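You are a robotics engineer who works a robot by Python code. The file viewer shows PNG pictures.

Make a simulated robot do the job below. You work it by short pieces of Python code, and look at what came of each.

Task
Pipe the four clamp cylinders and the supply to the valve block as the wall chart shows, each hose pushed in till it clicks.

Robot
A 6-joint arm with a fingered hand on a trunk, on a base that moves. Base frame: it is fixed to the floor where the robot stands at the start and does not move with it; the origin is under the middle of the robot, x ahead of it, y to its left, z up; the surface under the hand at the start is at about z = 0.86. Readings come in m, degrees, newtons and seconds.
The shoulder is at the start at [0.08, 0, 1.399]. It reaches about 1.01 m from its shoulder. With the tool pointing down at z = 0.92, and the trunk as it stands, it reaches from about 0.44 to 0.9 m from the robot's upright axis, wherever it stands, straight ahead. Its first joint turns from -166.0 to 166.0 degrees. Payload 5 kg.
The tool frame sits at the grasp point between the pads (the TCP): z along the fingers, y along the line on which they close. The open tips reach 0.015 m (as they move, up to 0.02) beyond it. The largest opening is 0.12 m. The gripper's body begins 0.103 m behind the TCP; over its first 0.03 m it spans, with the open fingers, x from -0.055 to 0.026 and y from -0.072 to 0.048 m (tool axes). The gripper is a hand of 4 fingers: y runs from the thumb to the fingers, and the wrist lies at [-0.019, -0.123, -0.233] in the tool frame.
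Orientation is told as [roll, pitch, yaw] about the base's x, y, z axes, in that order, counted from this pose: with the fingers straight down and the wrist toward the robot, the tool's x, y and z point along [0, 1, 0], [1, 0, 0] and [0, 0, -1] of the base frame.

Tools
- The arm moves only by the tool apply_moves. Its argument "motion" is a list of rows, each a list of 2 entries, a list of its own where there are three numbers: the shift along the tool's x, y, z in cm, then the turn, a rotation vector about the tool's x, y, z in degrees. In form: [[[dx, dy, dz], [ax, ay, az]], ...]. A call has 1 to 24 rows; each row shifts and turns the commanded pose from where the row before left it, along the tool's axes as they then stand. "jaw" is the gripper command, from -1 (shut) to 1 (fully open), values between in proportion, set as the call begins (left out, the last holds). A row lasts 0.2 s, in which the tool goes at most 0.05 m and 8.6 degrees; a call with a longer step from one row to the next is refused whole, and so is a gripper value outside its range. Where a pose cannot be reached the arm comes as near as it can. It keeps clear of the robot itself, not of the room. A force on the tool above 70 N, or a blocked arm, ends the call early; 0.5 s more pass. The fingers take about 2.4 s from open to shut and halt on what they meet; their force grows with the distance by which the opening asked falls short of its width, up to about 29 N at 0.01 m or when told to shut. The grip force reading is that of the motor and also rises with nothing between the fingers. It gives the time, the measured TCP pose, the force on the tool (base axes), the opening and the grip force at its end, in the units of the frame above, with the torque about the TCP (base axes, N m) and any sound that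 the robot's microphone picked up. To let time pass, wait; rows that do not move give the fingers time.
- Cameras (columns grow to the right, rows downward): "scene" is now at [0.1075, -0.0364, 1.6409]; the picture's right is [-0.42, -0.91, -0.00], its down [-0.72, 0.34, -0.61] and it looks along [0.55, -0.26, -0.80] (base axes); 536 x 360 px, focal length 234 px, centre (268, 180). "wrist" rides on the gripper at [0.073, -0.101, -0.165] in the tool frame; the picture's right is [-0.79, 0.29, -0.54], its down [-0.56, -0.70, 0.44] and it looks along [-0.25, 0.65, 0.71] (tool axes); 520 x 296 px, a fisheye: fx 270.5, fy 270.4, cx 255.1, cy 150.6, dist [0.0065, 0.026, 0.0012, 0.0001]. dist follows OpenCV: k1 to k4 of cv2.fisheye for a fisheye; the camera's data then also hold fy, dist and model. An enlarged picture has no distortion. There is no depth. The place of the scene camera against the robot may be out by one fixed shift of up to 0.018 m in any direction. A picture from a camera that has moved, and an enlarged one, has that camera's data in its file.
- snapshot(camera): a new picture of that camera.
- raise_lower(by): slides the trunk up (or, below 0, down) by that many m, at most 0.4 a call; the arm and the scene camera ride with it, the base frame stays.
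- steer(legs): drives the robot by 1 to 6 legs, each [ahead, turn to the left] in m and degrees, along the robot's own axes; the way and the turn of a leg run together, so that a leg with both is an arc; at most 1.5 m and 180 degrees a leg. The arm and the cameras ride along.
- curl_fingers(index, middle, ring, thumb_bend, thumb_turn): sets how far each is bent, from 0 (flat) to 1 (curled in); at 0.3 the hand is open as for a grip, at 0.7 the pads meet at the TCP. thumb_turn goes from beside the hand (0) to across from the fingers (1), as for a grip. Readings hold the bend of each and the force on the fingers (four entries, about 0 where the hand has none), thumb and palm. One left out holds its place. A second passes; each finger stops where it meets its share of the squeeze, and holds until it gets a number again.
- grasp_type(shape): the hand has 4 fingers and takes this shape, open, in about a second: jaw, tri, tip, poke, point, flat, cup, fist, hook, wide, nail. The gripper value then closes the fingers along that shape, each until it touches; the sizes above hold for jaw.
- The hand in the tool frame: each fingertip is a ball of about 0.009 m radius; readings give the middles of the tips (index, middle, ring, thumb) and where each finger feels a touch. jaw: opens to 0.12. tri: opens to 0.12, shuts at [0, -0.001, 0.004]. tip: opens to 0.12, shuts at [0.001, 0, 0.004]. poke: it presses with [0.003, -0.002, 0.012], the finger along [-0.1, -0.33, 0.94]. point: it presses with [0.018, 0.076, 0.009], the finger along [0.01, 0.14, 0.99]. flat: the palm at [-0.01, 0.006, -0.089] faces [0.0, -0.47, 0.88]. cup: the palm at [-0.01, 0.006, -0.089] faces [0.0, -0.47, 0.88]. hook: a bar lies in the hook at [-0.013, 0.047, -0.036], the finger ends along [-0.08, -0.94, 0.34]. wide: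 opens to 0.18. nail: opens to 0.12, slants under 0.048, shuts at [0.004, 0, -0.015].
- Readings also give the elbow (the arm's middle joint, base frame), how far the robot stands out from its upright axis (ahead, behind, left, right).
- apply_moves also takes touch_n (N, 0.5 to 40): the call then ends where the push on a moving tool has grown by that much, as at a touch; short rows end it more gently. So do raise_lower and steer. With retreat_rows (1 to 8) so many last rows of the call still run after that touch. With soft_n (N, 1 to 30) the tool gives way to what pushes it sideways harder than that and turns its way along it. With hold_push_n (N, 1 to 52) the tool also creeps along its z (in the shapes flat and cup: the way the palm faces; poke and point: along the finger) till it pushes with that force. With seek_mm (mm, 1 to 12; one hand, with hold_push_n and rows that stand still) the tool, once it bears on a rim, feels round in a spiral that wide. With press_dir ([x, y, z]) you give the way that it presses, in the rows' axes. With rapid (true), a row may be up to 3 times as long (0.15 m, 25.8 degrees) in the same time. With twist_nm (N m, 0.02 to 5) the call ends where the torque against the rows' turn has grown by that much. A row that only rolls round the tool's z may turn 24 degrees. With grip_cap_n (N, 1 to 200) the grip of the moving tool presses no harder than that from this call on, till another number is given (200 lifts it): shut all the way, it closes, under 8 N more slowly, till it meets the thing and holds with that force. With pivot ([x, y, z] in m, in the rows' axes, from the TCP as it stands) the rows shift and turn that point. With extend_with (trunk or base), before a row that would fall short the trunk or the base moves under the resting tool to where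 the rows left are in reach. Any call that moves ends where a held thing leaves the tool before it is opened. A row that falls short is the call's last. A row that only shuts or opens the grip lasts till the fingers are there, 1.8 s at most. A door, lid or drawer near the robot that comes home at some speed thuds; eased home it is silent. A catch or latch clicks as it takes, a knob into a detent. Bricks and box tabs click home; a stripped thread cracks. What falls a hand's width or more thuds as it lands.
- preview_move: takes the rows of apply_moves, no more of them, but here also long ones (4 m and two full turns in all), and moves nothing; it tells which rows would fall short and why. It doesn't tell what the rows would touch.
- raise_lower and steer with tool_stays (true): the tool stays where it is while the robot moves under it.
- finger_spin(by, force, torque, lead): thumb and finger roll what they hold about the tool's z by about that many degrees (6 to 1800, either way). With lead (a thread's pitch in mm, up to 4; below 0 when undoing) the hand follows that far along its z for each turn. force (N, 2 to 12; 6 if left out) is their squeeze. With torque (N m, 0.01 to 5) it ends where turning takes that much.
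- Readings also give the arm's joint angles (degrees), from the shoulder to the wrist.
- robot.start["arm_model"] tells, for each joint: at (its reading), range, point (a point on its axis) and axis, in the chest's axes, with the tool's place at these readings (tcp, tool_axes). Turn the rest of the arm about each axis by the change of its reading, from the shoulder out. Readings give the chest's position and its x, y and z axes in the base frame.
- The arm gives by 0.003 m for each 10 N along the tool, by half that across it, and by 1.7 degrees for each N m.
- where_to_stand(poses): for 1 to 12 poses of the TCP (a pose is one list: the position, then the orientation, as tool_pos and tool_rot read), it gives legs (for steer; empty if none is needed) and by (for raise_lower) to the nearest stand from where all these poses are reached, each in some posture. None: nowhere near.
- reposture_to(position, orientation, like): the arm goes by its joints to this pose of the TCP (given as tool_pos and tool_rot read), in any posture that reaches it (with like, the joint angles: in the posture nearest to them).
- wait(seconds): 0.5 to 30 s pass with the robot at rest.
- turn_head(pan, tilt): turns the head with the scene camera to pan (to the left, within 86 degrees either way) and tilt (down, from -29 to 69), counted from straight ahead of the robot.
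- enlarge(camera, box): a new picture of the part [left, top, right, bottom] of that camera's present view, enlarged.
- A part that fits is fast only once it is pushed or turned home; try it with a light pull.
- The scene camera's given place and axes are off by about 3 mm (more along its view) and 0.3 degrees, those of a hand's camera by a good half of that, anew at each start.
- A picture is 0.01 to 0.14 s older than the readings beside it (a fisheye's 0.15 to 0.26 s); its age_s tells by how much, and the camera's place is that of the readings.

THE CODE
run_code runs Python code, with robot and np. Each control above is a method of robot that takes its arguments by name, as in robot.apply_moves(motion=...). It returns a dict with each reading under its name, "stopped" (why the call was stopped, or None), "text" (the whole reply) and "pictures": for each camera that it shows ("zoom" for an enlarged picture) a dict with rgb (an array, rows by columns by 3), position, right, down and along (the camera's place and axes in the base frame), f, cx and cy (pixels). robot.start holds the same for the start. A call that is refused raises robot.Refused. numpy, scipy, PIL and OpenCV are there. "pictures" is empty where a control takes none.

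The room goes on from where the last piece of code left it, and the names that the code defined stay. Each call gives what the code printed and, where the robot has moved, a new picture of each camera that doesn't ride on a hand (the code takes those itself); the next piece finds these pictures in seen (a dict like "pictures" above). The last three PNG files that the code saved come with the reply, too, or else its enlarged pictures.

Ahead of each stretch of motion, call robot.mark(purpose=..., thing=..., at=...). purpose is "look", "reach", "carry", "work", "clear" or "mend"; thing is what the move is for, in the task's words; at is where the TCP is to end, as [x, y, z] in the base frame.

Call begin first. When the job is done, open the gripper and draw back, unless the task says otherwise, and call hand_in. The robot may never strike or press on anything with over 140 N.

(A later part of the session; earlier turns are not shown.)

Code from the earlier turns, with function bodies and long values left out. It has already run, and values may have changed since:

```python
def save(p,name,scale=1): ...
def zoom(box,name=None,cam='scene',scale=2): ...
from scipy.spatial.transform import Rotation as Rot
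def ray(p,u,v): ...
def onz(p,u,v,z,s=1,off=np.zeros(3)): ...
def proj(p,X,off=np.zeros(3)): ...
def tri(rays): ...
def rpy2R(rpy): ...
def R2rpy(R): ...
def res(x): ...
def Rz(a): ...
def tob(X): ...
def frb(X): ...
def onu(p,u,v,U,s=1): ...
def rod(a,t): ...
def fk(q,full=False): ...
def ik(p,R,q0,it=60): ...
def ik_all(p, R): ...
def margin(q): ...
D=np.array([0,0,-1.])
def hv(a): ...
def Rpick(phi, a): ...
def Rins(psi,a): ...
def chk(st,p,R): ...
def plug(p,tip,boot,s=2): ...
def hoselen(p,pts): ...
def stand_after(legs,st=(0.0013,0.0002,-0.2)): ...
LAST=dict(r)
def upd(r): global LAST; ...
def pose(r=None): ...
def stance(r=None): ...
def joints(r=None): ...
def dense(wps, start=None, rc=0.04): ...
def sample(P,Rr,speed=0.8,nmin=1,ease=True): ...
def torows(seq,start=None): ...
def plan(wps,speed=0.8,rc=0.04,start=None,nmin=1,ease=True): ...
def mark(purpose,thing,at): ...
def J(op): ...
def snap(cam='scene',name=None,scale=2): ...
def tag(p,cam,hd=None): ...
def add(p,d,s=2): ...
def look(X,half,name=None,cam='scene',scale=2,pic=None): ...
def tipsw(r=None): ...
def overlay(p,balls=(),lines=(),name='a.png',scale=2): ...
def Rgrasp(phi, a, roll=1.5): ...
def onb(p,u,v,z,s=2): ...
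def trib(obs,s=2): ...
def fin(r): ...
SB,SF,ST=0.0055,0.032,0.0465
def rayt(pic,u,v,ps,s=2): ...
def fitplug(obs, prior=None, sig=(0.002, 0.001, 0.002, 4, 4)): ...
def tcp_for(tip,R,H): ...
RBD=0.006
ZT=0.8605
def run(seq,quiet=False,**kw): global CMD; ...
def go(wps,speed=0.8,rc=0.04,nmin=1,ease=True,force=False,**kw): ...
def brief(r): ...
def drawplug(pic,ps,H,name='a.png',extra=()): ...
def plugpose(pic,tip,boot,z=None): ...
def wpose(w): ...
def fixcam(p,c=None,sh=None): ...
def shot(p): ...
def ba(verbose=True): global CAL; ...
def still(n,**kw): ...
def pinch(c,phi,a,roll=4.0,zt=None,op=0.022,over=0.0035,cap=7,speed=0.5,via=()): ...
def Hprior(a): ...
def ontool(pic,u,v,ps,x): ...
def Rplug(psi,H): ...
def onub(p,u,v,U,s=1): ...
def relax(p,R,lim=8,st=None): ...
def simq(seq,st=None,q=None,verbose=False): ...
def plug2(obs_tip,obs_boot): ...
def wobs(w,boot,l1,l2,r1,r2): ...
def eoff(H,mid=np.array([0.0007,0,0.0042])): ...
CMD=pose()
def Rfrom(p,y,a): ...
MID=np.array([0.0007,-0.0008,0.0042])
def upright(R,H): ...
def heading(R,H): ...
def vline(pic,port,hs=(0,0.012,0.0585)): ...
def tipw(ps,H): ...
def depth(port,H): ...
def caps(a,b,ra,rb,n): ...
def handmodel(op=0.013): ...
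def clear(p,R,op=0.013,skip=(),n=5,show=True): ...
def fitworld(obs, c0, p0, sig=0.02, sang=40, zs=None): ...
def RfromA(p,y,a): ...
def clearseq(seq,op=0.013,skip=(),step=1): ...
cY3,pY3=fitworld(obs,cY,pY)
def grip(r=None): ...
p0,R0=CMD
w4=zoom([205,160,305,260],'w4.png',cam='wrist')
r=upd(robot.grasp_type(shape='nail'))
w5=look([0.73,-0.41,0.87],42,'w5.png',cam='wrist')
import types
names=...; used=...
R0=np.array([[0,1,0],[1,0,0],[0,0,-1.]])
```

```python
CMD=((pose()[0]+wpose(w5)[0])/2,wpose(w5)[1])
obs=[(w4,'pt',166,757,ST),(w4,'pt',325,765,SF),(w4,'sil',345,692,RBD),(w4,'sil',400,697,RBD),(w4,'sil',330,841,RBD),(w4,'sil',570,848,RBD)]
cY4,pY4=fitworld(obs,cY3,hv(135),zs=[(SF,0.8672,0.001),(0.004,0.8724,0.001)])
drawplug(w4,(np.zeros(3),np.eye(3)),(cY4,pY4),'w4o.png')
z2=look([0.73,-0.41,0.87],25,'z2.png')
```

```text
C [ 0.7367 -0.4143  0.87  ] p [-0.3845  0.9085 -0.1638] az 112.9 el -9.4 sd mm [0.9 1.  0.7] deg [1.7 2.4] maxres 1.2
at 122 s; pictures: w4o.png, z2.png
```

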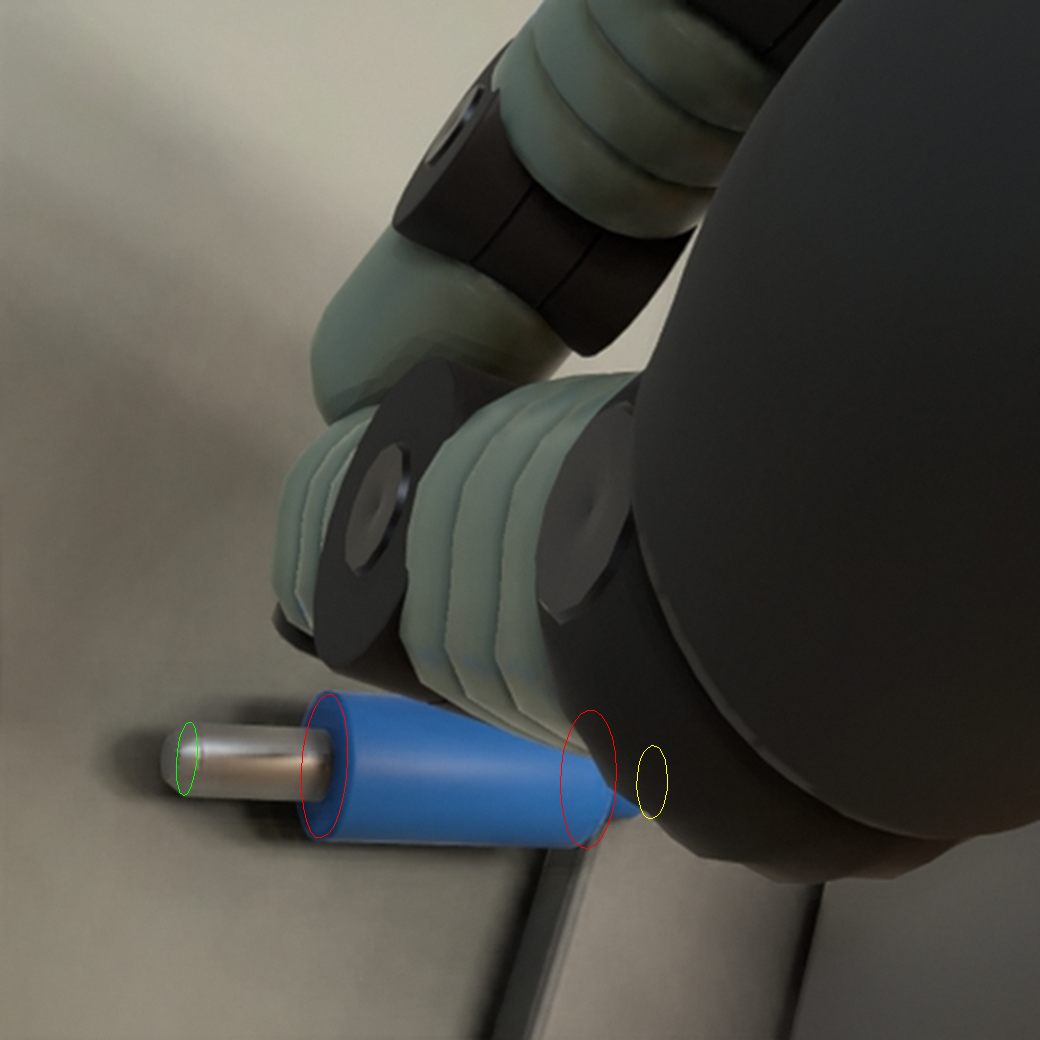

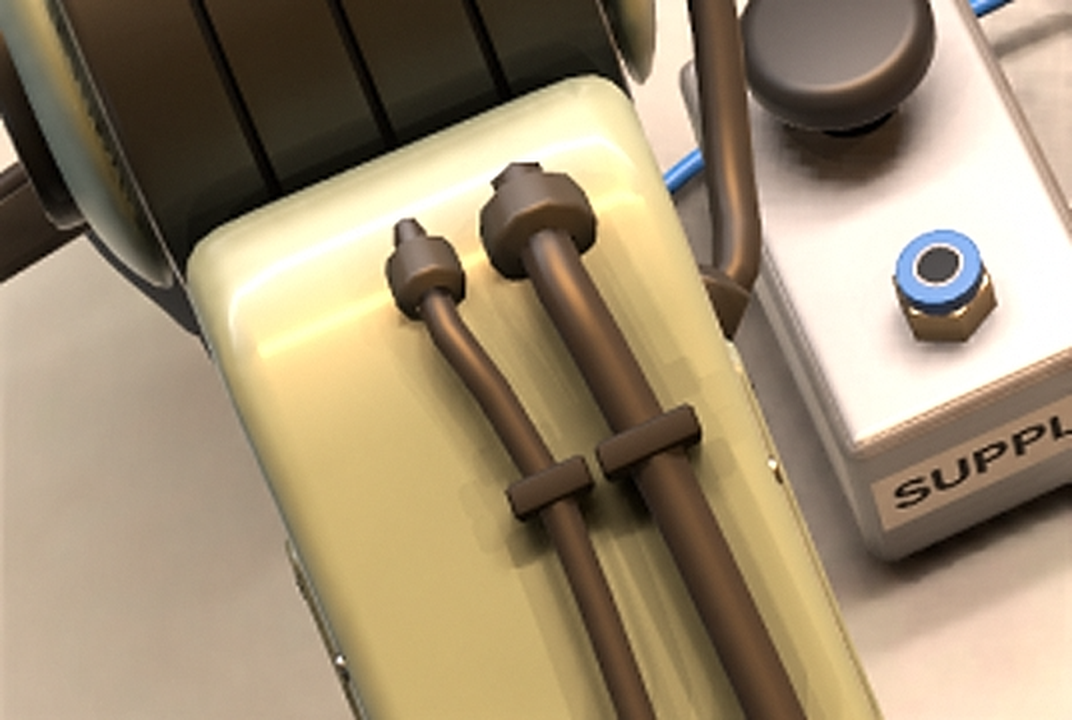

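```python
NM=np.array([0.003,-0.0005,-0.0155])
def Rn(az,tilt):
    # x along az, nose down by tilt
    x=hv(az)*np.cos(np.radians(tilt))+D*np.sin(np.radians(tilt)); z=D*np.cos(np.radians(tilt))-hv(az)*np.sin(np.radians(tilt)); return np.column_stack([x,np.cross(z,x),z])
Rg=Rn(100,15); cg=cY4+pY4*0.008; cg[2]=ZT+0.0125
tgt=cg-Rg@NM
clear(tgt,Rg,0.022,skip=[(('itip','ttip','index','thumb'),'table'),(('itip','ttip','index','thumb'),'plate')])
mark('reach','free plug of the blue hose',tgt)
r=go([(tgt+[0,0.002,0.035],Rg)],speed=0.4,nmin=9,jaw=J(0.024),grip_cap_n=8); fin(r)
w6=tag(zoom([205,160,325,280],'w6.png',cam='wrist'),'wrist')
w7=snap('wrist','w7.png')
```

```text
clear: ['curled-supply 5', 'curled-knob 11', 'curled-plate 21', 'ttip-supply 24', 'curled-table 26']
t 124.1 p [ 0.7347 -0.4108  0.8935] F [0.2 0.4 0. ] grip 0.0 q [-92.1  15.8  98.9  -7.3 -76.  -13.6] stop: None []
  err mm [-0.6  1.  -0.3] deg 0.30
  tips [0.0045, 0.0199, -0.0153] [0.0026, -0.0245, -0.017] ff [0.1, 0.0, 0.0, 0.1, 0.0, 0.0] touch None open 0.0255 grip 0.0 F [0.2 0.4 0. ] z 0.907 0.9093 t 124.1 None []
at 124 s; pictures: scene, w6.png, w7.png
```

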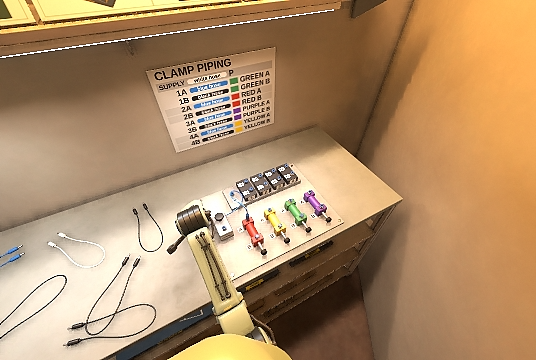

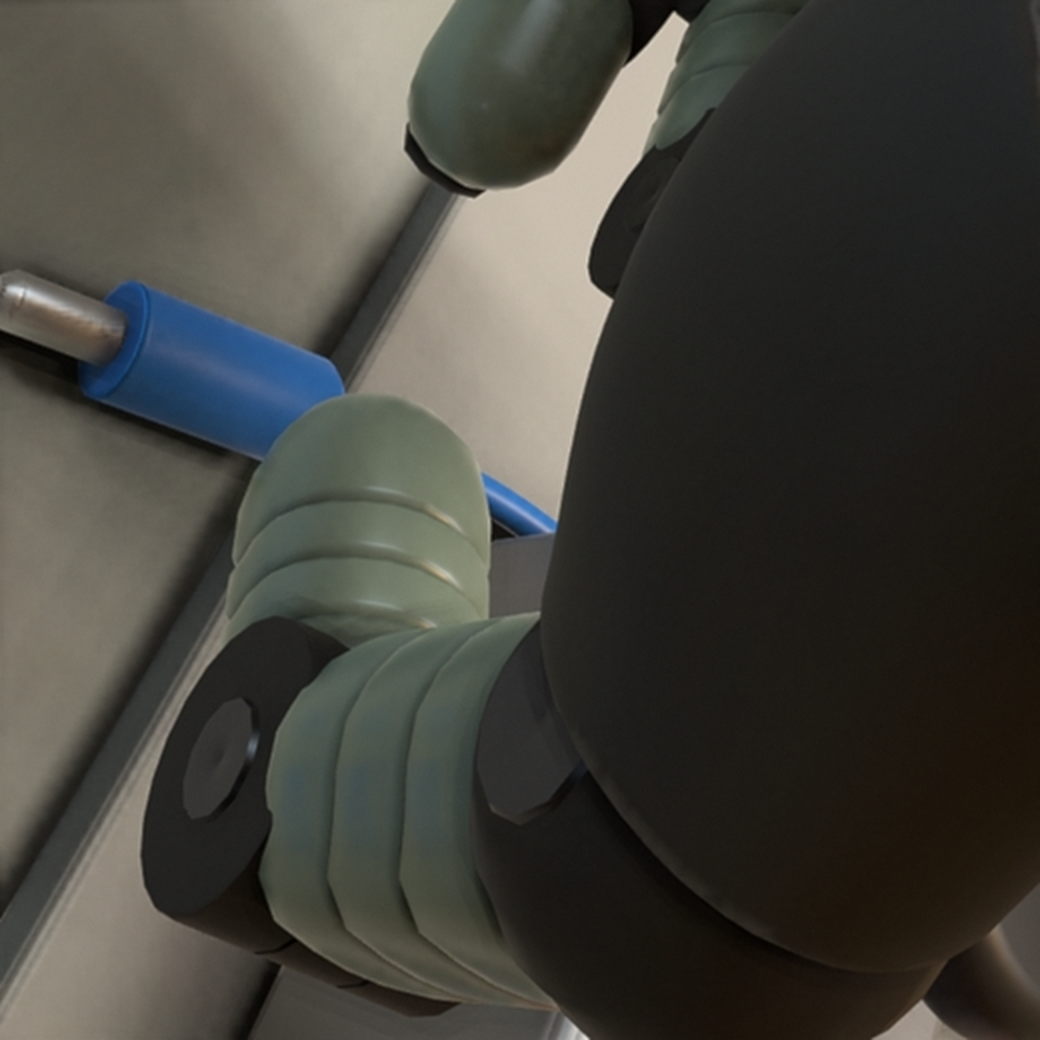

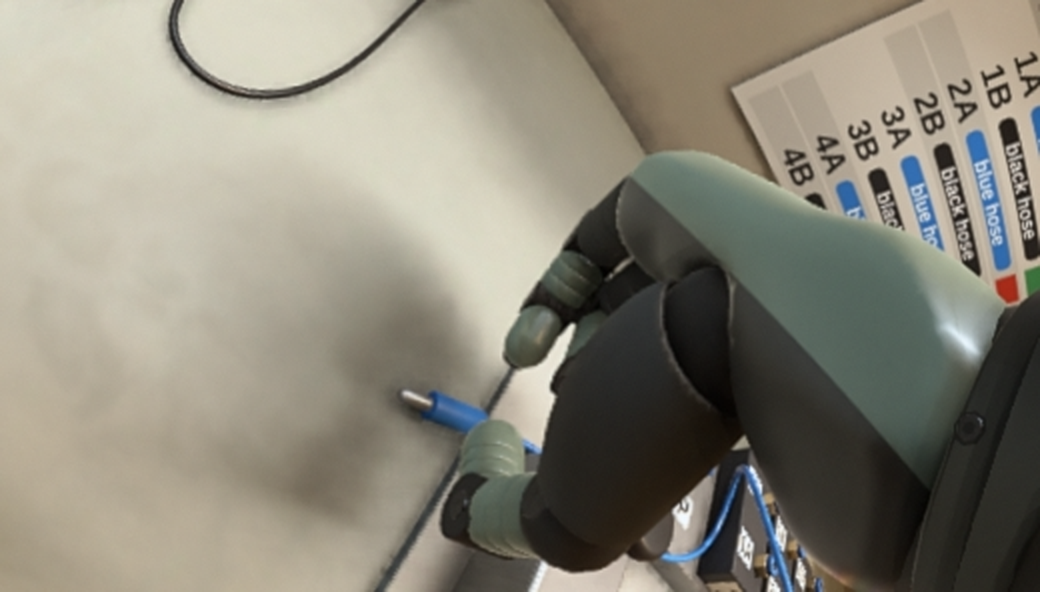

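```python
ps=wpose(w6); ft=np.array(LAST['fingertips'])
for nm,uv in (('nail1',(406,147)),('nail2',(474,197))):
    o,d=rayt(w6,*uv,ps)
    print(nm,[np.round((o+d*(ft[0][2]+dz-o[2])/d[2]-ft[0])*1000,1) for dz in (0.006,0.008,0.010,0.012)])
o,d=rayt(w6,220,758,ps); print('thumb hub',[np.round((o+d*(zz-o[2])/d[2])*1000,1) for zz in (-0.02,-0.025,-0.03,-0.035)])
overlay(w6,[(ps[0]+ps[1]@ft[0],0.009,'red'),(ps[0]+ps[1]@ft[3],0.009,'red')],[],'w6o.png')
obs=[(w4,'pt',166,757,ST),(w4,'pt',325,765,SF),(w4,'sil',345,692,RBD),(w4,'sil',400,697,RBD),(w4,'sil',330,841,RBD),(w4,'sil',570,848,RBD),
(w6,'pt',113,341,SF),(w6,'sil',145,286,RBD),(w6,'sil',325,358,RBD),(w6,'sil',95,402,RBD),(w6,'sil',260,460,RBD)]
cY5,pY5=fitworld(obs,cY4,pY4,zs=[(SF,0.8672,0.001),(0.004,0.8724,0.001)])
```

```text
nail1 [array([ 4.4, -4.5,  6. ]), array([ 3.6, -3. ,  8. ]), array([ 2.8, -1.5, 10. ]), array([ 2.,  0., 12.])]
nail2 [array([-4.2, -4.9,  6. ]), array([-5.1, -3.4,  8. ]), array([-6. , -1.9, 10. ]), array([-6.9, -0.4, 12. ])]
thumb hub [array([  9.7, -49.1, -20. ]), array([ 11.8, -50.9, -25. ]), array([ 13.9, -52.8, -30. ]), array([ 16. , -54.6, -35. ])]
C [ 0.7357 -0.4141  0.8701] p [-0.3817  0.9044 -0.1908] az 112.9 el -11.0 sd mm [0.7 0.7 0.7] deg [1.4 1.7] maxres 1.6
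at 124 s; pictures: w6o.png
```

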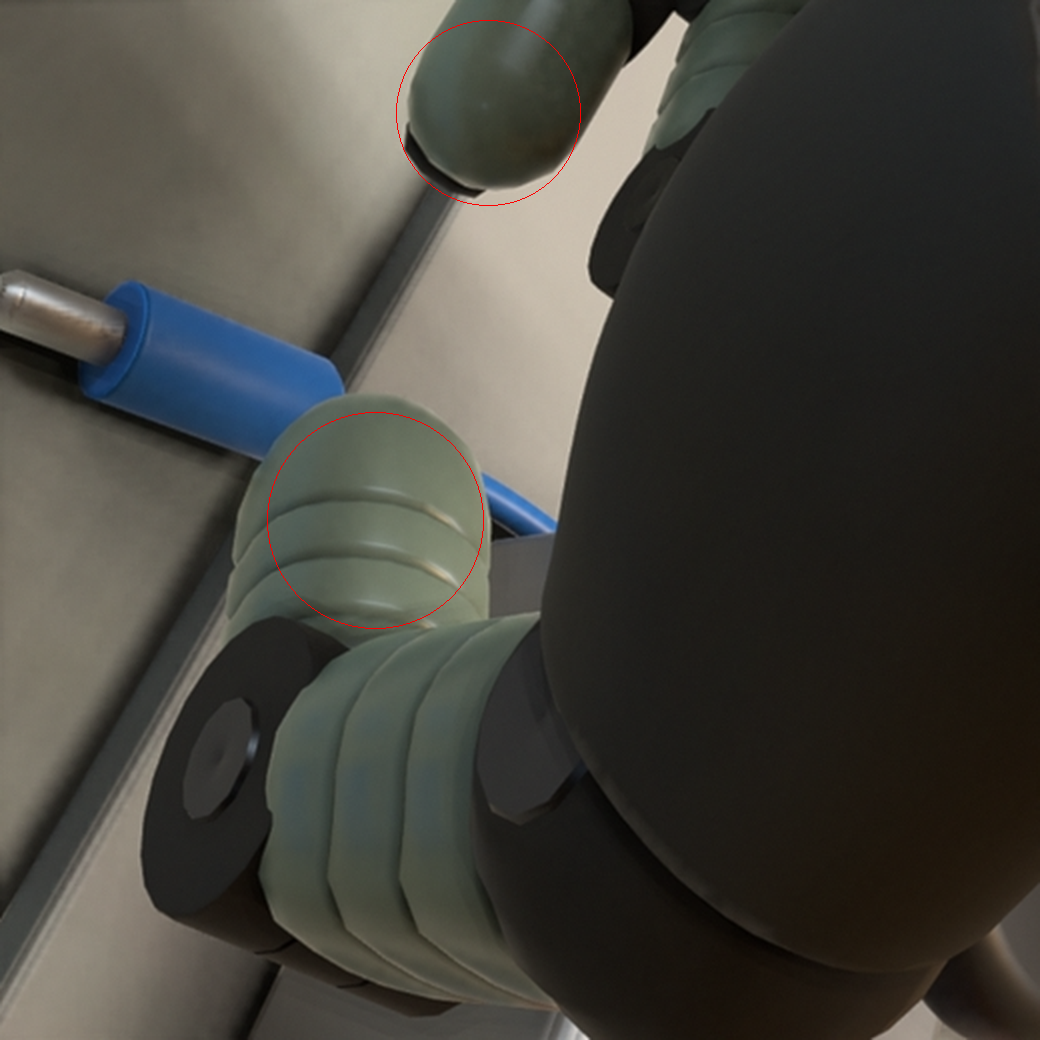

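```python
NM=np.array([0.0035,-0.002,-0.016])
cg=cY5+pY5*0.008; cg[2]=ZT+0.007
tgt=cg-Rg@NM
r=go([(tgt+[0,0,0.008],Rg)],speed=0.3,quiet=True); grip(r)
r=run([(tgt+[0,0,0.008-0.002*i],Rg) for i in range(1,5)],touch_n=3); fin(r); grip(r)
w8=tag(zoom([205,160,325,280],'w8.png',cam='wrist'),'wrist')
```

```text
t 125.4 open 24.7 ff 0.1 0.0 grip 0.0 | tip [  3.5  20.5 -15. ] | tip [  2.3 -22.3 -15.6]  []
t 126.8 p [ 0.7357 -0.4139  0.8567] F [ 0.2 -0.4  1. ] grip 0.0 q [-91.9  14.6  94.2  -7.4 -70.1 -12.9] stop: stopped in row 4: the force on the tool changed by as much as was asked; the commanded pose now lies on the row's line, as far along as the tool got []
  err mm [-0.3  0.1  3.7] deg 0.25
  tips [0.0035, 0.0205, -0.015] [0.0023, -0.0223, -0.0156] ff [1.4, 0.0, 0.0, 0.0, 0.0, 0.1] touch [[0.0092, 0.0166, -0.0062], None, None, None] open 0.0247 grip 0.0 F [ 0.2 -0.4  1. ] z 0.8702 0.8712 t 126.8 stopped in row 4: the force on the tool changed by as much as was asked; the commanded pose now lies on the row's line, as far along as the tool got []
  t 126.8 open 24.7 ff 1.4 0.0 grip 0.0 | tip [  3.5  20.5 -15. ] d [ 5.7 -3.9  8.8] | tip [  2.3 -22.3 -15.6] stopped in row 4: the force on the tool changed by as much as was asked; the commanded pose now lies on the row's line, as far along as the tool got []
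at 127 s; pictures: scene, w8.png
```

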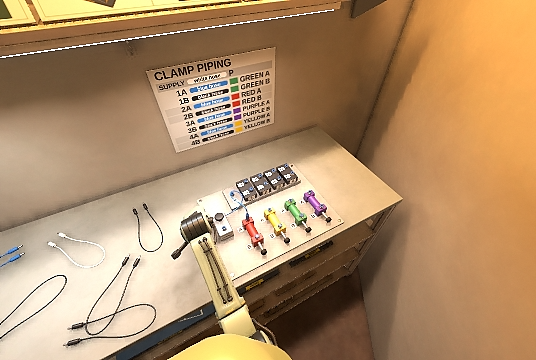

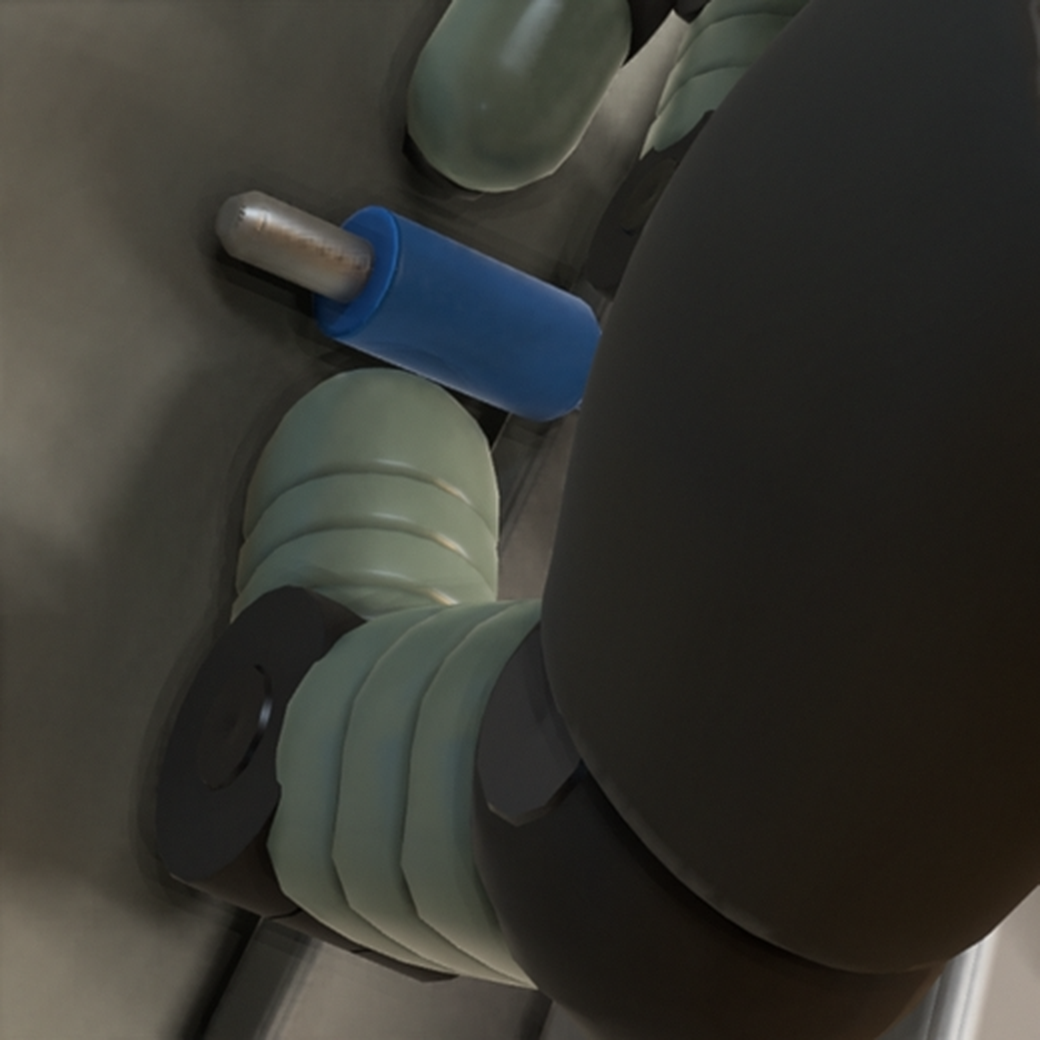

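```python
r=still(3,jaw=-1,grip_cap_n=6,hold_push_n=3); CMD=pose(); fin(r); grip(r)
w9=tag(zoom([205,160,325,280],'w9.png',cam='wrist'),'wrist')
```

```text
tips [0.0063, 0.0113, -0.0158] [0.0027, -0.0153, -0.0175] ff [8.5, 0.0, 0.1, 0.1, 4.7, 0.0] touch [[0.0047, 0.0048, -0.0097], None, None, [0.0053, -0.0084, -0.0151]] open 0.0068 grip 5.8 F [1.  0.1 2.3] z 0.8699 0.8725 t 128.7 None []
  t 128.7 open 6.8 ff 8.5 4.7 grip 5.8 | tip [  6.3  11.3 -15.8] d [-1.6 -6.5  6.1] | tip [  2.7 -15.3 -17.5] d [2.6 6.9 2.4]  []
at 129 s; pictures: scene, w9.png
```

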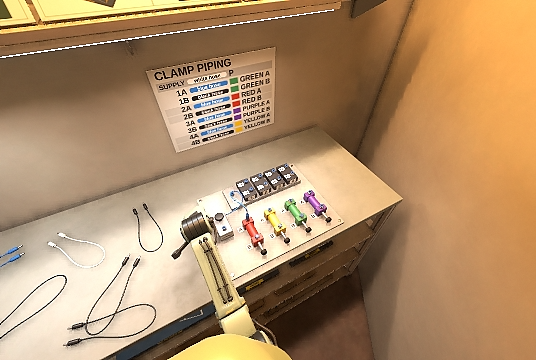

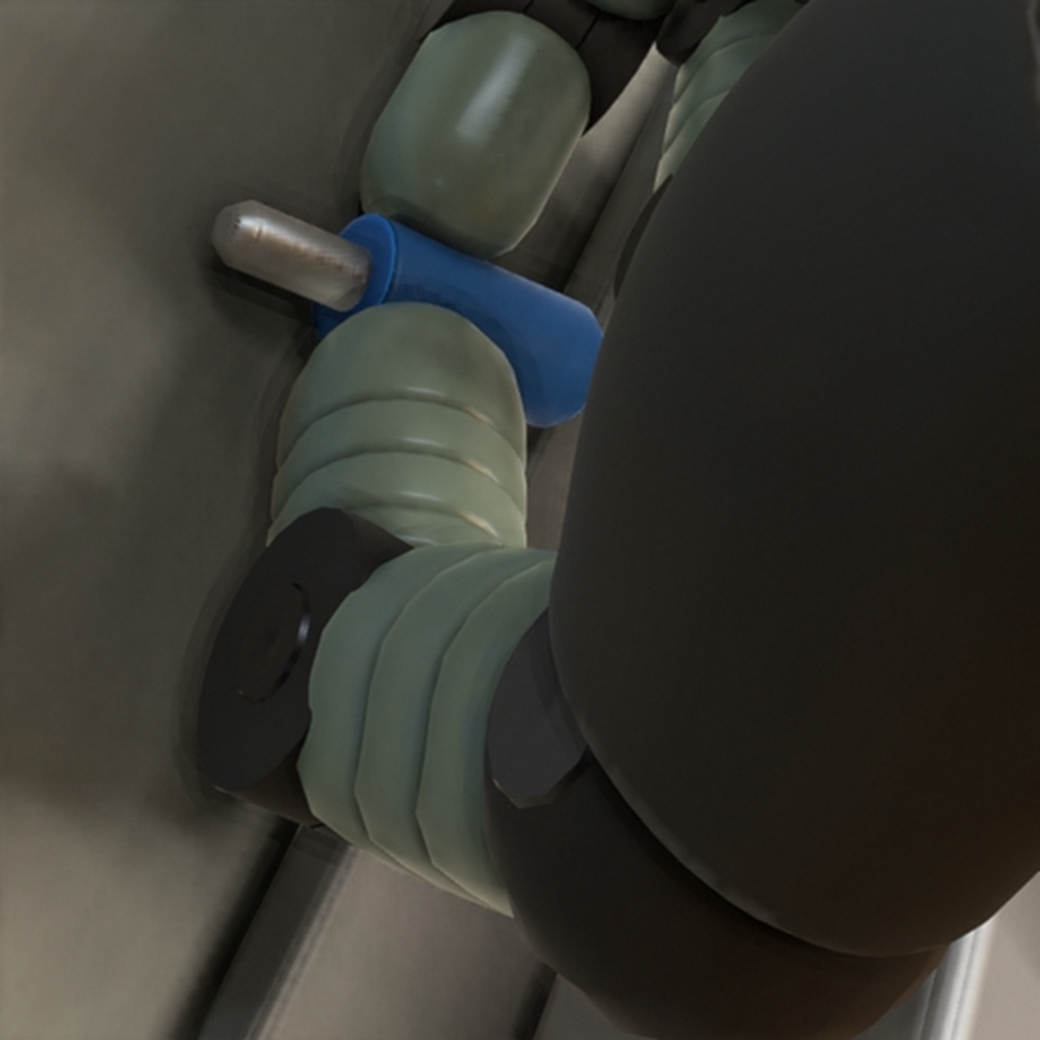

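```python
mark('carry','free plug of the blue hose',[0.44,-0.70,0.82])
pa,Ra=CMD
r=run([(pa+[0,0.0005*i,0.006*i],Ra) for i in range(1,5)],quiet=True); grip(r)
w9=tag(zoom([205,160,325,280],'w9.png',cam='wrist'),'wrist')
```

```text
t 129.9 open 6.4 ff 2.8 2.4 grip 2.7 | tip [  6.3  11.3 -15.8] d [-3.8 -7.4  5.2] | tip [  3.  -16.  -16.1] d [1.8 8.5 2.2]  []
at 130 s; pictures: scene, w9.png
```

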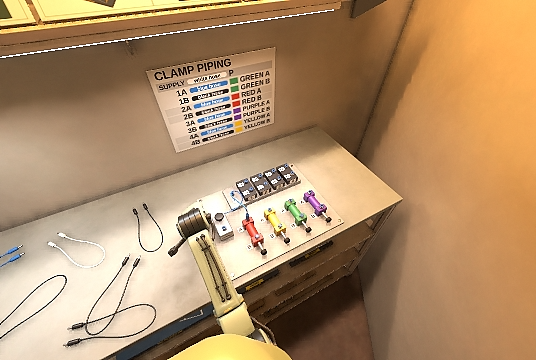

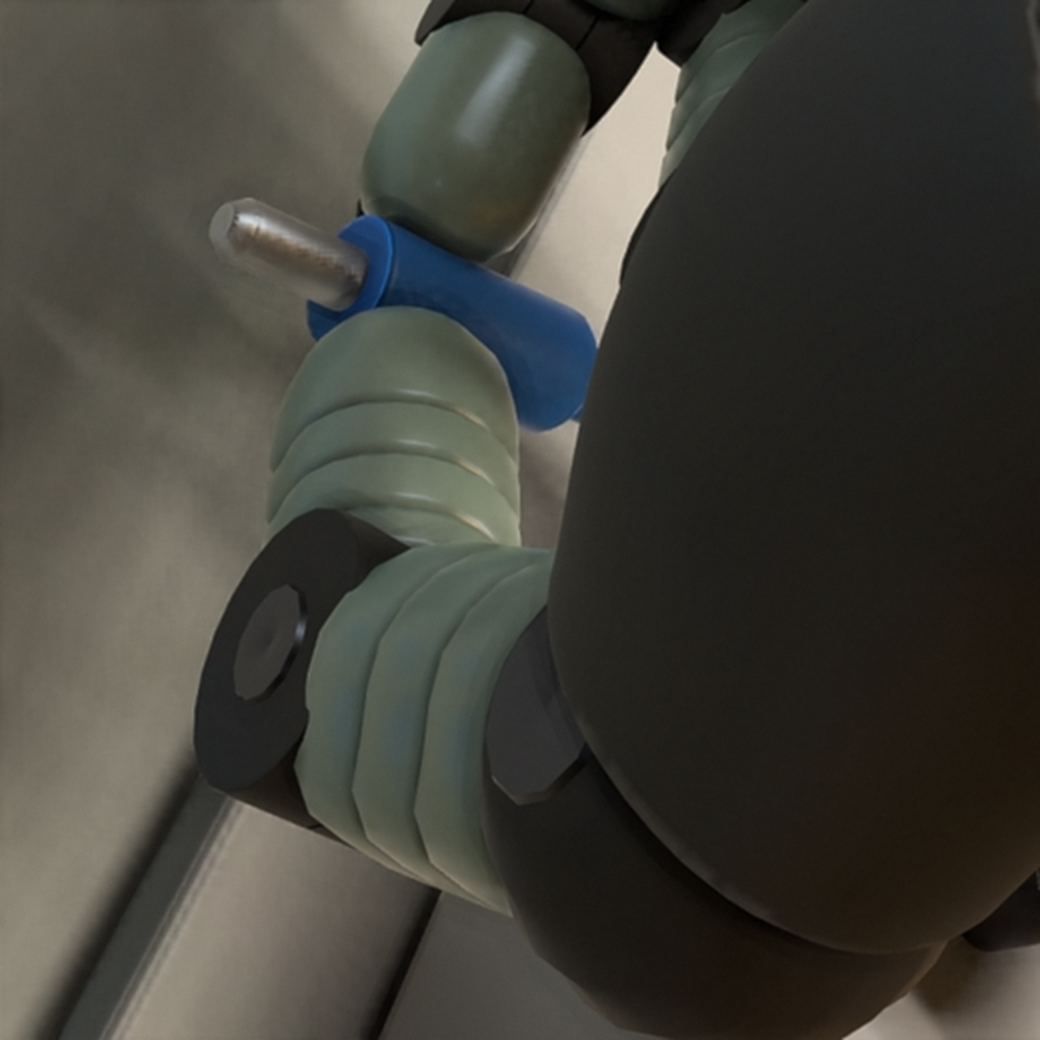

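```python
pa,Ra=CMD
r=go([(pa+[-0.004,0.04,0.012],Ra)],speed=0.25,grip_cap_n=11,quiet=True); grip(r)
w9=tag(zoom([205,160,325,280],'w9.png',cam='wrist'),'wrist')
z2=look([0.74,-0.5,0.9],55,'z2.png')
```

```text
t 131.5 open 5.7 ff 4.6 4.3 grip 5.2 | tip [  4.5  11.  -14.7] d [-1.8 -7.4  4.4] | tip [  3.7 -15.6 -15.8] d [1.8 8.3 1.9]  []
at 132 s; pictures: scene, w9.png, z2.png
```

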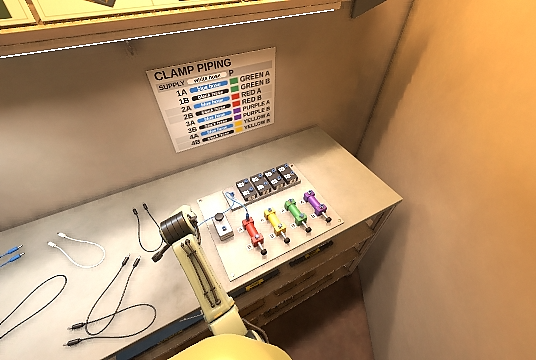

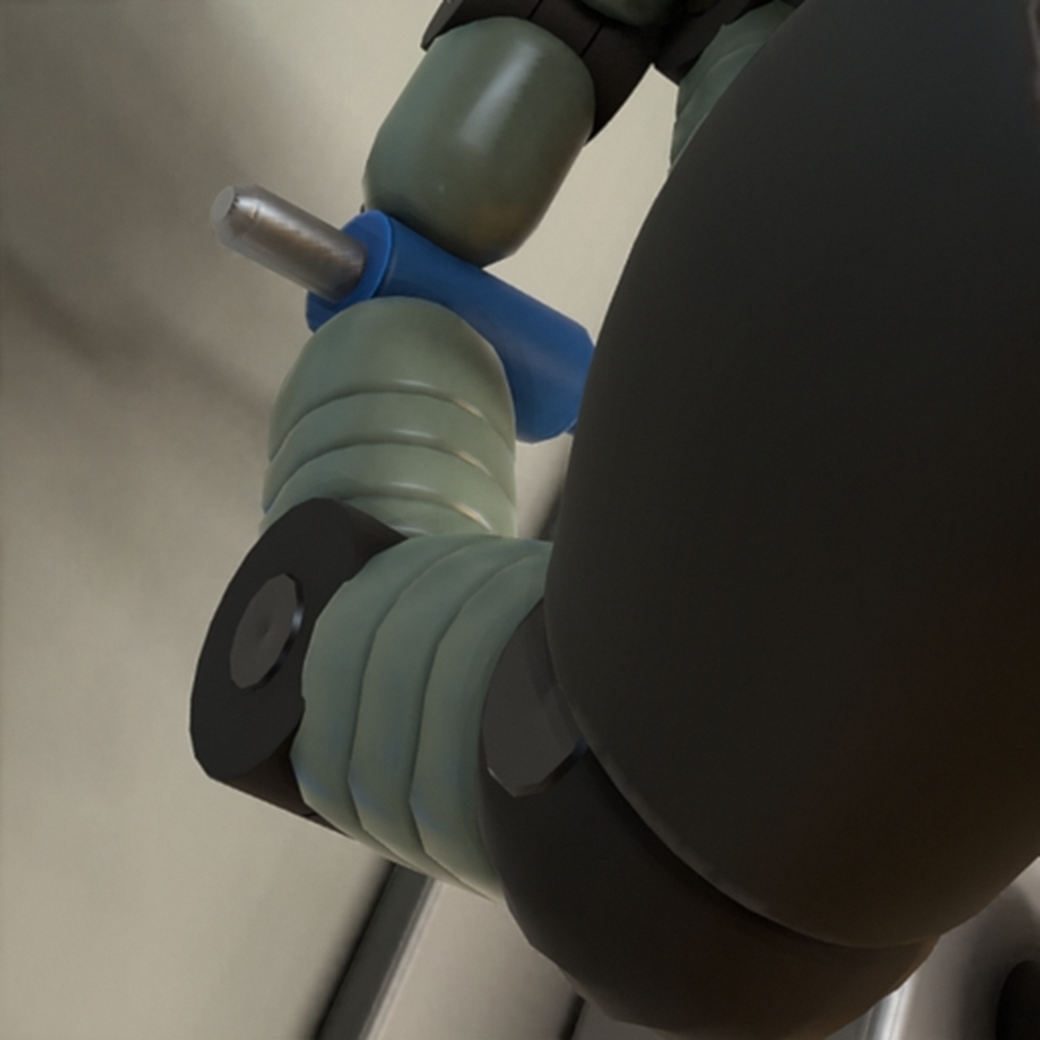

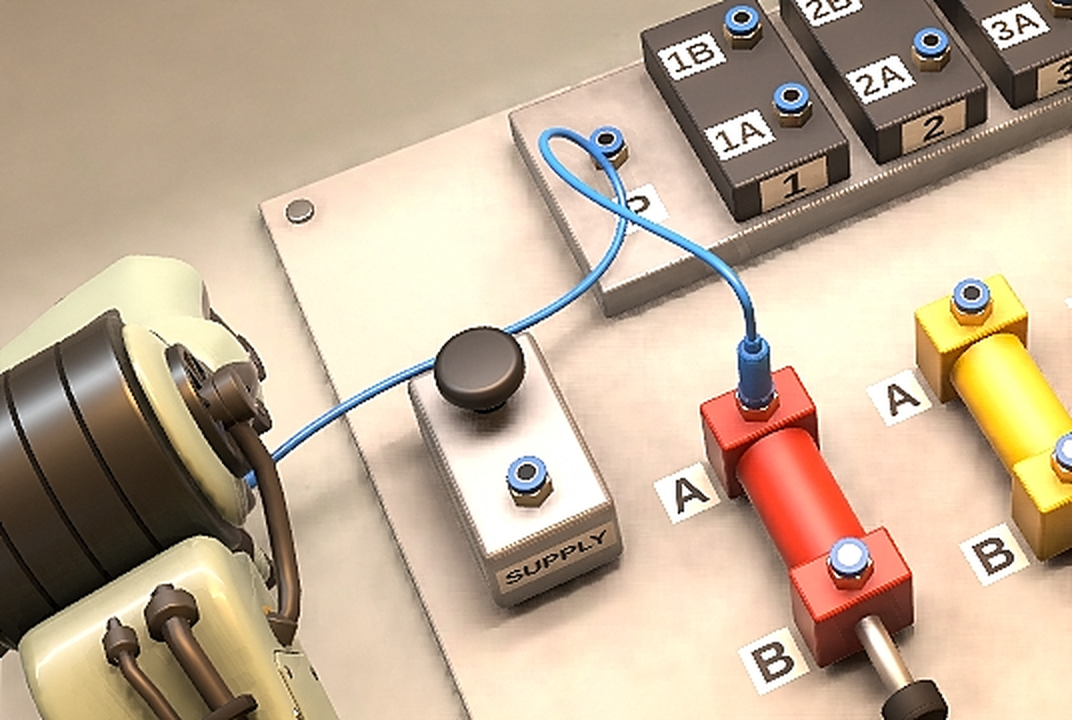

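```python
def wp(c,R): return (np.array(c)-R@NM,R)
W1=[wp((0.715,-0.28,1.02),Rn(100,5)),wp((0.66,-0.28,1.10),Rn(115,-5))]
W2=[wp((0.55,-0.38,1.13),Rn(145,-10)),wp((0.48,-0.55,1.10),Rn(175,-5)),wp((0.445,-0.66,0.98),Rn(195,10)),wp((0.435,-0.69,0.84),Rn(200,35))]
sq=plan(W1+W2,0.7,start=CMD); print(simq(sq,verbose=True)); clearseq(sq[3:],0.013)
```

```text
[ 0.731 -0.365  0.902] [-97.  16. 100. -10. -78.  -9.] 0.0
[ 0.728 -0.347  0.925] [-99.  17. 102.  -9. -82.  -7.] 0.0
[ 0.724 -0.325  0.952] [-100.   19.  105.   -8.  -87.   -5.] 0.0
[ 0.721 -0.304  0.979] [-101.   21.  107.   -7.  -91.   -3.] 0.0
[ 0.712 -0.289  1.008] [-102.   23.  110.   -3.  -96.   -3.] 0.0
[ 0.695 -0.283  1.037] [-100.   24.  115.    3. -102.   -5.] 0.0
[ 0.677 -0.283  1.063] [ -97.   25.  118.   11. -107.   -7.] 0.0
[ 0.657 -0.289  1.082] [ -94.   26.  121.   18. -112.   -9.] 0.0
[ 0.635 -0.305  1.091] [ -90.   26.  123.   26. -117.  -12.] 0.0
[ 0.614 -0.324  1.097] [ -86.   26.  124.   34. -121.  -15.] 0.0
[ 0.592 -0.343  1.103] [ -82.   26.  125.   41. -125.  -17.] 0.0
[ 0.57  -0.363  1.108] [ -78.   27.  126.   49. -128.  -19.] 0.0
[ 0.551 -0.387  1.11 ] [ -74.   27.  125.   56. -132.  -23.] 0.0
[ 0.536 -0.417  1.107] [ -70.   27.  124.   61. -135.  -28.] 0.0
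[ 0.523 -0.448  1.101] [ -66.   27.  122.   65. -138.  -35.] 0.0
[ 0.51  -0.48   1.096] [ -62.   28.  120.   68. -141.  -41.] 0.0
[ 0.497 -0.511  1.09 ] [ -59.   28.  118.   70. -145.  -48.] 0.0
[ 0.485 -0.542  1.08 ] [ -55.   28.  116.   70. -148.  -57.] 0.0
[ 0.476 -0.569  1.061] [ -52.   27.  114.   67. -149.  -69.] 0.0
[ 0.469 -0.592  1.036] [ -49.   25.  111.   62. -149.  -83.] 0.0
[ 0.463 -0.615  1.011] [ -46.   24.  108.   56. -149.  -97.] 0.0
[ 0.456 -0.637  0.985] [ -44.   23.  105.   51. -148. -111.] 0.0
[ 0.451 -0.655  0.956] [ -41.   22.  101.   46. -145. -124.] 0.0
[ 0.449 -0.665  0.924] [ -38.   20.   98.   45. -141. -135.] 0.0
[ 0.448 -0.671  0.892] [ -35.   18.   94.   44. -136. -145.] 0.0
[ 0.447 -0.678  0.861] [ -32.   17.   89.   44. -132. -154.] 0.0
[ 0.446 -0.682  0.837] [ -30.   17.   84.   44. -129. -162.] 0.0
[ 0.446 -0.684  0.829] [ -29.   17.   82.   44. -128. -164.] 0.0
{'n': 28, 'margin': -34.2, 'err': 0.0, 'step': 14.1, 'elbowz': 1.087, 'wristz': 1.337, 'wall': 0.305, 'q': array([ -29.5,   16.6,   81.9,   44. , -127.6, -164.2])}
  min clearance 27 mm ttip-table at row 22 of 25
at 132 s; pictures: none, as the robot has not moved
```

```python
def Rx(d): return Rot.from_euler('x',d,degrees=True).as_matrix()
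st_=stance()
for az in (130,150,170):
  for tilt in (20,45,65):
    for roll in (0,20,40):
        p_,R_=wp((0.44,-0.68,0.83),Rn(az,tilt)@Rx(roll)); so=[q for q in chk(st_,p_,R_) if q[4]<0]
        print(az,tilt,roll,np.round(so[0]) if so else None)
```

```text
130 20 0 [ -30.   -3.  108.   40.  -92. -100.]
130 20 20 [-43.  -4. 114.  16. -89. -87.]
130 20 40 [-57.  -2. 111.  -9. -91. -74.]
130 45 0 [ -27.  -15.  112.   49.  -70. -125.]
130 45 20 [-45. -19. 118.  17. -55. -96.]
130 45 40 [-63. -15. 116. -22. -61. -62.]
130 65 0 [ -24.  -21.  107.   69.  -56. -156.]
130 65 20 [ -46.  -26.  112.   30.  -24. -115.]
130 65 40 [-69. -22. 110. -51. -38. -32.]
150 20 0 [ -30.    4.  101.   43. -105. -116.]
150 20 20 [ -40.   -2.  111.   23.  -96. -108.]
150 20 40 [-54.  -4. 114.  -1. -89. -96.]
150 45 0 [ -22.   -7.  105.   55.  -90. -139.]
150 45 20 [ -34.  -15.  116.   37.  -70. -127.]
150 45 40 [-52. -19. 118.   4. -55. -98.]
150 65 0 [ -17.  -12.  100.   70.  -83. -164.]
150 65 20 [ -27.  -22.  110.   62.  -54. -157.]
150 65 40 [ -49.  -26.  112.   18.  -22. -111.]
170 20 0 None
170 20 20 [ -39.    1.  108.   27. -105. -127.]
170 20 40 [ -50.   -6.  115.    7.  -91. -118.]
170 45 0 [ -22.    2.   95.   56. -106. -151.]
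170 45 20 [ -27.   -9.  110.   46.  -88. -146.]
170 45 40 [ -39.  -18.  118.   28.  -64. -134.]
170 65 0 [ -16.   -1.   89.   69. -103. -171.]
170 65 20 [ -18.  -13.  103.   66.  -81. -168.]
170 65 40 [ -29.  -23.  110.   59.  -51. -163.]
at 132 s; pictures: none, as the robot has not moved
```

```python
def pv(seq,start=None):
    rows=torows(seq,start or CMD)
    if len(rows)>24:
        k=int(np.ceil(len(rows)/24)); sub=seq[k-1::k]
        if sub[-1] is not seq[-1]: sub=sub[:23]+[seq[-1]]
        rows=torows(sub,start or CMD)
    print('  preview:',robot.preview_move(motion=rows)['text'][:600])
W1=[wp((0.715,-0.28,1.02),Rn(100,15)@Rx(8)),wp((0.66,-0.29,1.09),Rn(110,15)@Rx(20))]
W2=[wp((0.56,-0.40,1.11),Rn(125,18)@Rx(28)),wp((0.49,-0.56,1.08),Rn(145,25)@Rx(30)),wp((0.45,-0.67,0.97),Rn(158,30)@Rx(28)),wp((0.44,-0.70,0.83),Rn(162,35)@Rx(22))]
sq=plan(W1+W2,0.7,start=CMD); print(simq(sq,verbose=True)); clearseq(sq[3:],0.013); pv(sq)
```

```text
[ 0.73  -0.365  0.902] [-98.  17. 100. -11. -79.  -8.] 0.0
[ 0.727 -0.347  0.926] [-100.   19.  101.  -12.  -84.   -7.] 0.0
[ 0.723 -0.326  0.953] [-103.   22.  102.  -14.  -91.   -6.] 0.0
[ 0.719 -0.306  0.981] [-105.   25.  103.  -16.  -97.   -5.] 0.0
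[ 0.708 -0.293  1.011] [-107.   28.  104.  -16. -105.   -7.] 0.0
[ 0.688 -0.293  1.04 ] [-107.   31.  106.  -16. -113.  -11.] 0.0
[ 0.665 -0.301  1.065] [-107.   33.  109.  -16. -121.  -16.] 0.0
[ 0.64  -0.32   1.079] [-105.   33.  113.  -16. -127.  -22.] 0.0
[ 0.617 -0.345  1.085] [-103.   31.  118.  -16. -130.  -28.] 0.0
[ 0.594 -0.371  1.089] [-101.   30.  123.  -17. -134.  -34.] 0.0
[ 0.572 -0.398  1.093] [ -99.   28.  127.  -17. -137.  -41.] 0.0
[ 0.554 -0.427  1.093] [ -95.   26.  131.  -16. -138.  -47.] 0.0
[ 0.54  -0.459  1.088] [ -91.   24.  135.  -14. -138.  -54.] 0.0
[ 0.527 -0.491  1.082] [ -86.   21.  138.  -11. -136.  -60.] 0.0
[ 0.514 -0.523  1.077] [ -81.   18.  140.   -7. -135.  -66.] 0.0
[ 0.501 -0.554  1.069] [ -74.   16.  142.   -2. -133.  -72.] 0.0
[ 0.49  -0.583  1.053] [ -68.   12.  143.    3. -128.  -78.] 0.0
[ 0.482 -0.608  1.03 ] [ -62.    8.  142.    8. -123.  -84.] 0.0
[ 0.474 -0.632  1.006] [ -56.    5.  140.   13. -117.  -90.] 0.0
[ 0.466 -0.656  0.982] [ -49.    2.  137.   17. -112.  -98.] 0.0
[ 0.459 -0.675  0.954] [ -44.   -0.  133.   21. -107. -105.] 0.0
[ 0.456 -0.687  0.922] [ -41.   -3.  128.   24. -101. -111.] 0.0
[ 0.454 -0.694  0.888] [ -38.   -5.  123.   27.  -96. -117.] 0.0
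[ 0.452 -0.701  0.853] [ -35.   -6.  118.   31.  -92. -124.] 0.0
[ 0.45  -0.706  0.828] [ -33.   -6.  113.   33.  -89. -129.] 0.0
[ 0.45  -0.708  0.819] [ -32.   -6.  112.   34.  -88. -130.] 0.0
{'n': 26, 'margin': -23.2, 'err': 0.0, 'step': 8.4, 'elbowz': 1.079, 'wristz': 1.35, 'wall': 0.395, 'q': array([ -32.5,   -5.7,  111.6,   33.6,  -88. , -130.2])}
  min clearance 4 mm curled-table at row 22 of 23
  preview: would fall short: row 4, 5, 6, 7, 8, 9, 10 (row 4: joint 5 at its end (1 is at the shoulder); short by 0.054 m and 8.0 degrees; another posture of the arm reaches the last pose; with extend_with the robot looks for a place from which the rows are in reach)
fingertips at the last pose, as now bent (base frame): [[0.144, -0.808, 0.823], [0.134, -0.793, 0.876], [0.145, -0.8, 0.895], [0.124, -0.823, 0.832]]
at 132 s; pictures: scene
```

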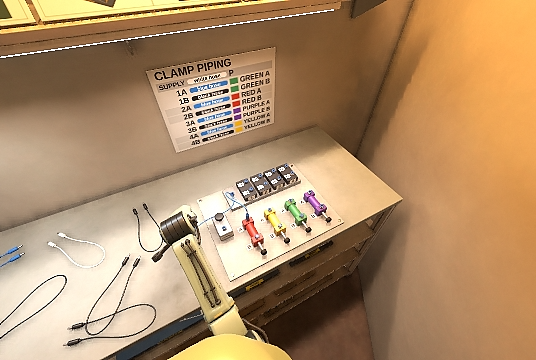

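```python
def wpr(c,R,lim=8):
    R2=relax(np.array(c)-R@NM,R,lim)[1]; return wp(c,R2)
W1=[wpr((0.715,-0.28,1.02),Rn(100,15)),wpr((0.66,-0.29,1.09),Rn(108,15))]
W2=[wpr((0.56,-0.40,1.11),Rn(120,20)),wpr((0.49,-0.56,1.08),Rn(140,30)@Rx(10)),wpr((0.445,-0.67,0.97),Rn(155,35)@Rx(18)),wpr((0.43,-0.70,0.83),Rn(160,40)@Rx(18))]
sq=plan(W1+W2,0.7,start=CMD); print(simq(sq,verbose=True)); clearseq(sq[3:],0.013); pv(sq)
```

```text
[ 0.731 -0.365  0.902] [-98.  16. 100. -11. -78.  -9.] 0.0
[ 0.728 -0.347  0.926] [-100.   17.  102.  -12.  -82.   -7.] 0.0
[ 0.725 -0.326  0.953] [-103.   19.  105.  -13.  -87.   -6.] 0.0
[ 0.721 -0.306  0.981] [-105.   21.  107.  -15.  -91.   -5.] 0.0
[ 0.71  -0.292  1.012] [-107.   22.  111.  -15.  -96.   -6.] 0.0
[ 0.691 -0.292  1.041] [-107.   23.  117.  -14. -101.  -10.] 0.0
[ 0.669 -0.3    1.066] [-106.   22.  123.  -12. -105.  -14.] 0.0
[ 0.644 -0.32   1.08 ] [-104.   19.  130.   -9. -107.  -19.] 0.0
[ 0.622 -0.346  1.085] [-100.   16.  137.   -6. -107.  -23.] 0.0
[ 0.599 -0.372  1.09 ] [ -96.   12.  142.   -2. -107.  -28.] 0.0
[ 0.577 -0.399  1.094] [ -91.    9.  147.    3. -107.  -33.] 0.0
[ 0.559 -0.429  1.093] [ -84.    7.  150.    8. -107.  -39.] 0.0
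[ 0.545 -0.46   1.088] [ -78.    5.  151.   13. -107.  -46.] 0.0
[ 0.532 -0.492  1.083] [ -71.    3.  152.   17. -106.  -53.] 0.0
[ 0.519 -0.524  1.077] [ -64.    2.  152.   22. -106.  -61.] 0.0
[ 0.505 -0.555  1.069] [ -57.    1.  151.   27. -106.  -69.] 0.0
[ 0.493 -0.583  1.053] [ -51.   -1.  148.   31. -106.  -78.] 0.0
[ 0.483 -0.608  1.03 ] [ -46.   -1.  145.   33. -106.  -86.] 0.0
[ 0.474 -0.631  1.006] [ -42.   -2.  141.   34. -106.  -93.] 0.0
[ 0.464 -0.655  0.982] [ -39.   -2.  136.   35. -106. -101.] 0.0
[ 0.456 -0.674  0.955] [ -36.   -2.  132.   35. -104. -109.] 0.0
[ 0.451 -0.686  0.922] [ -33.   -4.  127.   36. -100. -116.] 0.0
[ 0.448 -0.693  0.888] [ -31.   -6.  122.   37.  -95. -122.] 0.0
[ 0.444 -0.7    0.854] [ -29.   -7.  117.   39.  -91. -129.] 0.0
[ 0.442 -0.705  0.829] [ -28.   -7.  113.   40.  -88. -134.] 0.0
[ 0.441 -0.707  0.82 ] [ -27.   -7.  111.   41.  -87. -136.] 0.0
{'n': 26, 'margin': -4.7, 'err': 0.0, 'step': 8.3, 'elbowz': 1.087, 'wristz': 1.301, 'wall': 0.374, 'q': array([ -27.3,   -7.4,  111. ,   40.8,  -87.2, -135.8])}
  min clearance 18 mm curled-table at row 22 of 23
  preview: would fall short: row 6, 7, 8, 9, 10 (row 6: joint 3 at its end (1 is at the shoulder); short by 0.032 m and 3.0 degrees; another posture of the arm reaches the last pose; with extend_with the robot looks for a place from which the rows are in reach)
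fingertips at the last pose, as now bent (base frame): [[0.135, -0.805, 0.824], [0.12, -0.788, 0.876], [0.129, -0.796, 0.896], [0.115, -0.819, 0.831]]
at 132 s; pictures: scene
```

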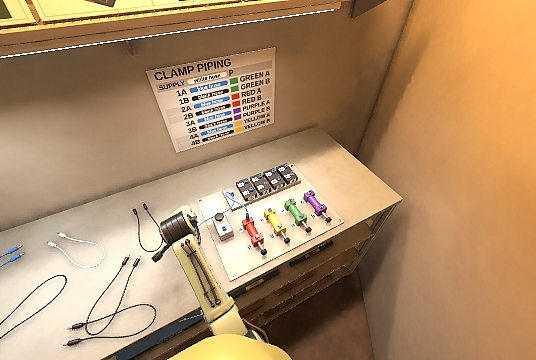

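```python
W1=[wpr((0.72,-0.29,1.0),Rn(100,15)),wpr((0.68,-0.28,1.07),Rn(105,15))]
r=go(W1,speed=0.6); grip(r)
z2=look([0.70,-0.47,0.98],70,'z2.png')
w9=tag(zoom([205,160,325,280],'w9.png',cam='wrist'),'wrist')
```

```text
t 133.8 p [ 0.6821 -0.2855  1.054 ] F [-0.2  0.3 -0.2] grip 5.0 q [-107.3   23.4  118.4  -13.6 -103.6  -10.7] stop: None []
  err mm [-1.8  1.2 -1.5] deg 0.24
  t 133.8 open 5.0 ff 6.2 5.7 grip 5.0 | tip [  5.   10.3 -15.1] d [-0.9 -6.5  3.4] | tip [  2.7 -14.6 -16.4] d [1.9 7.3 2.5]  []
at 134 s; pictures: scene, z2.png, w9.png
```

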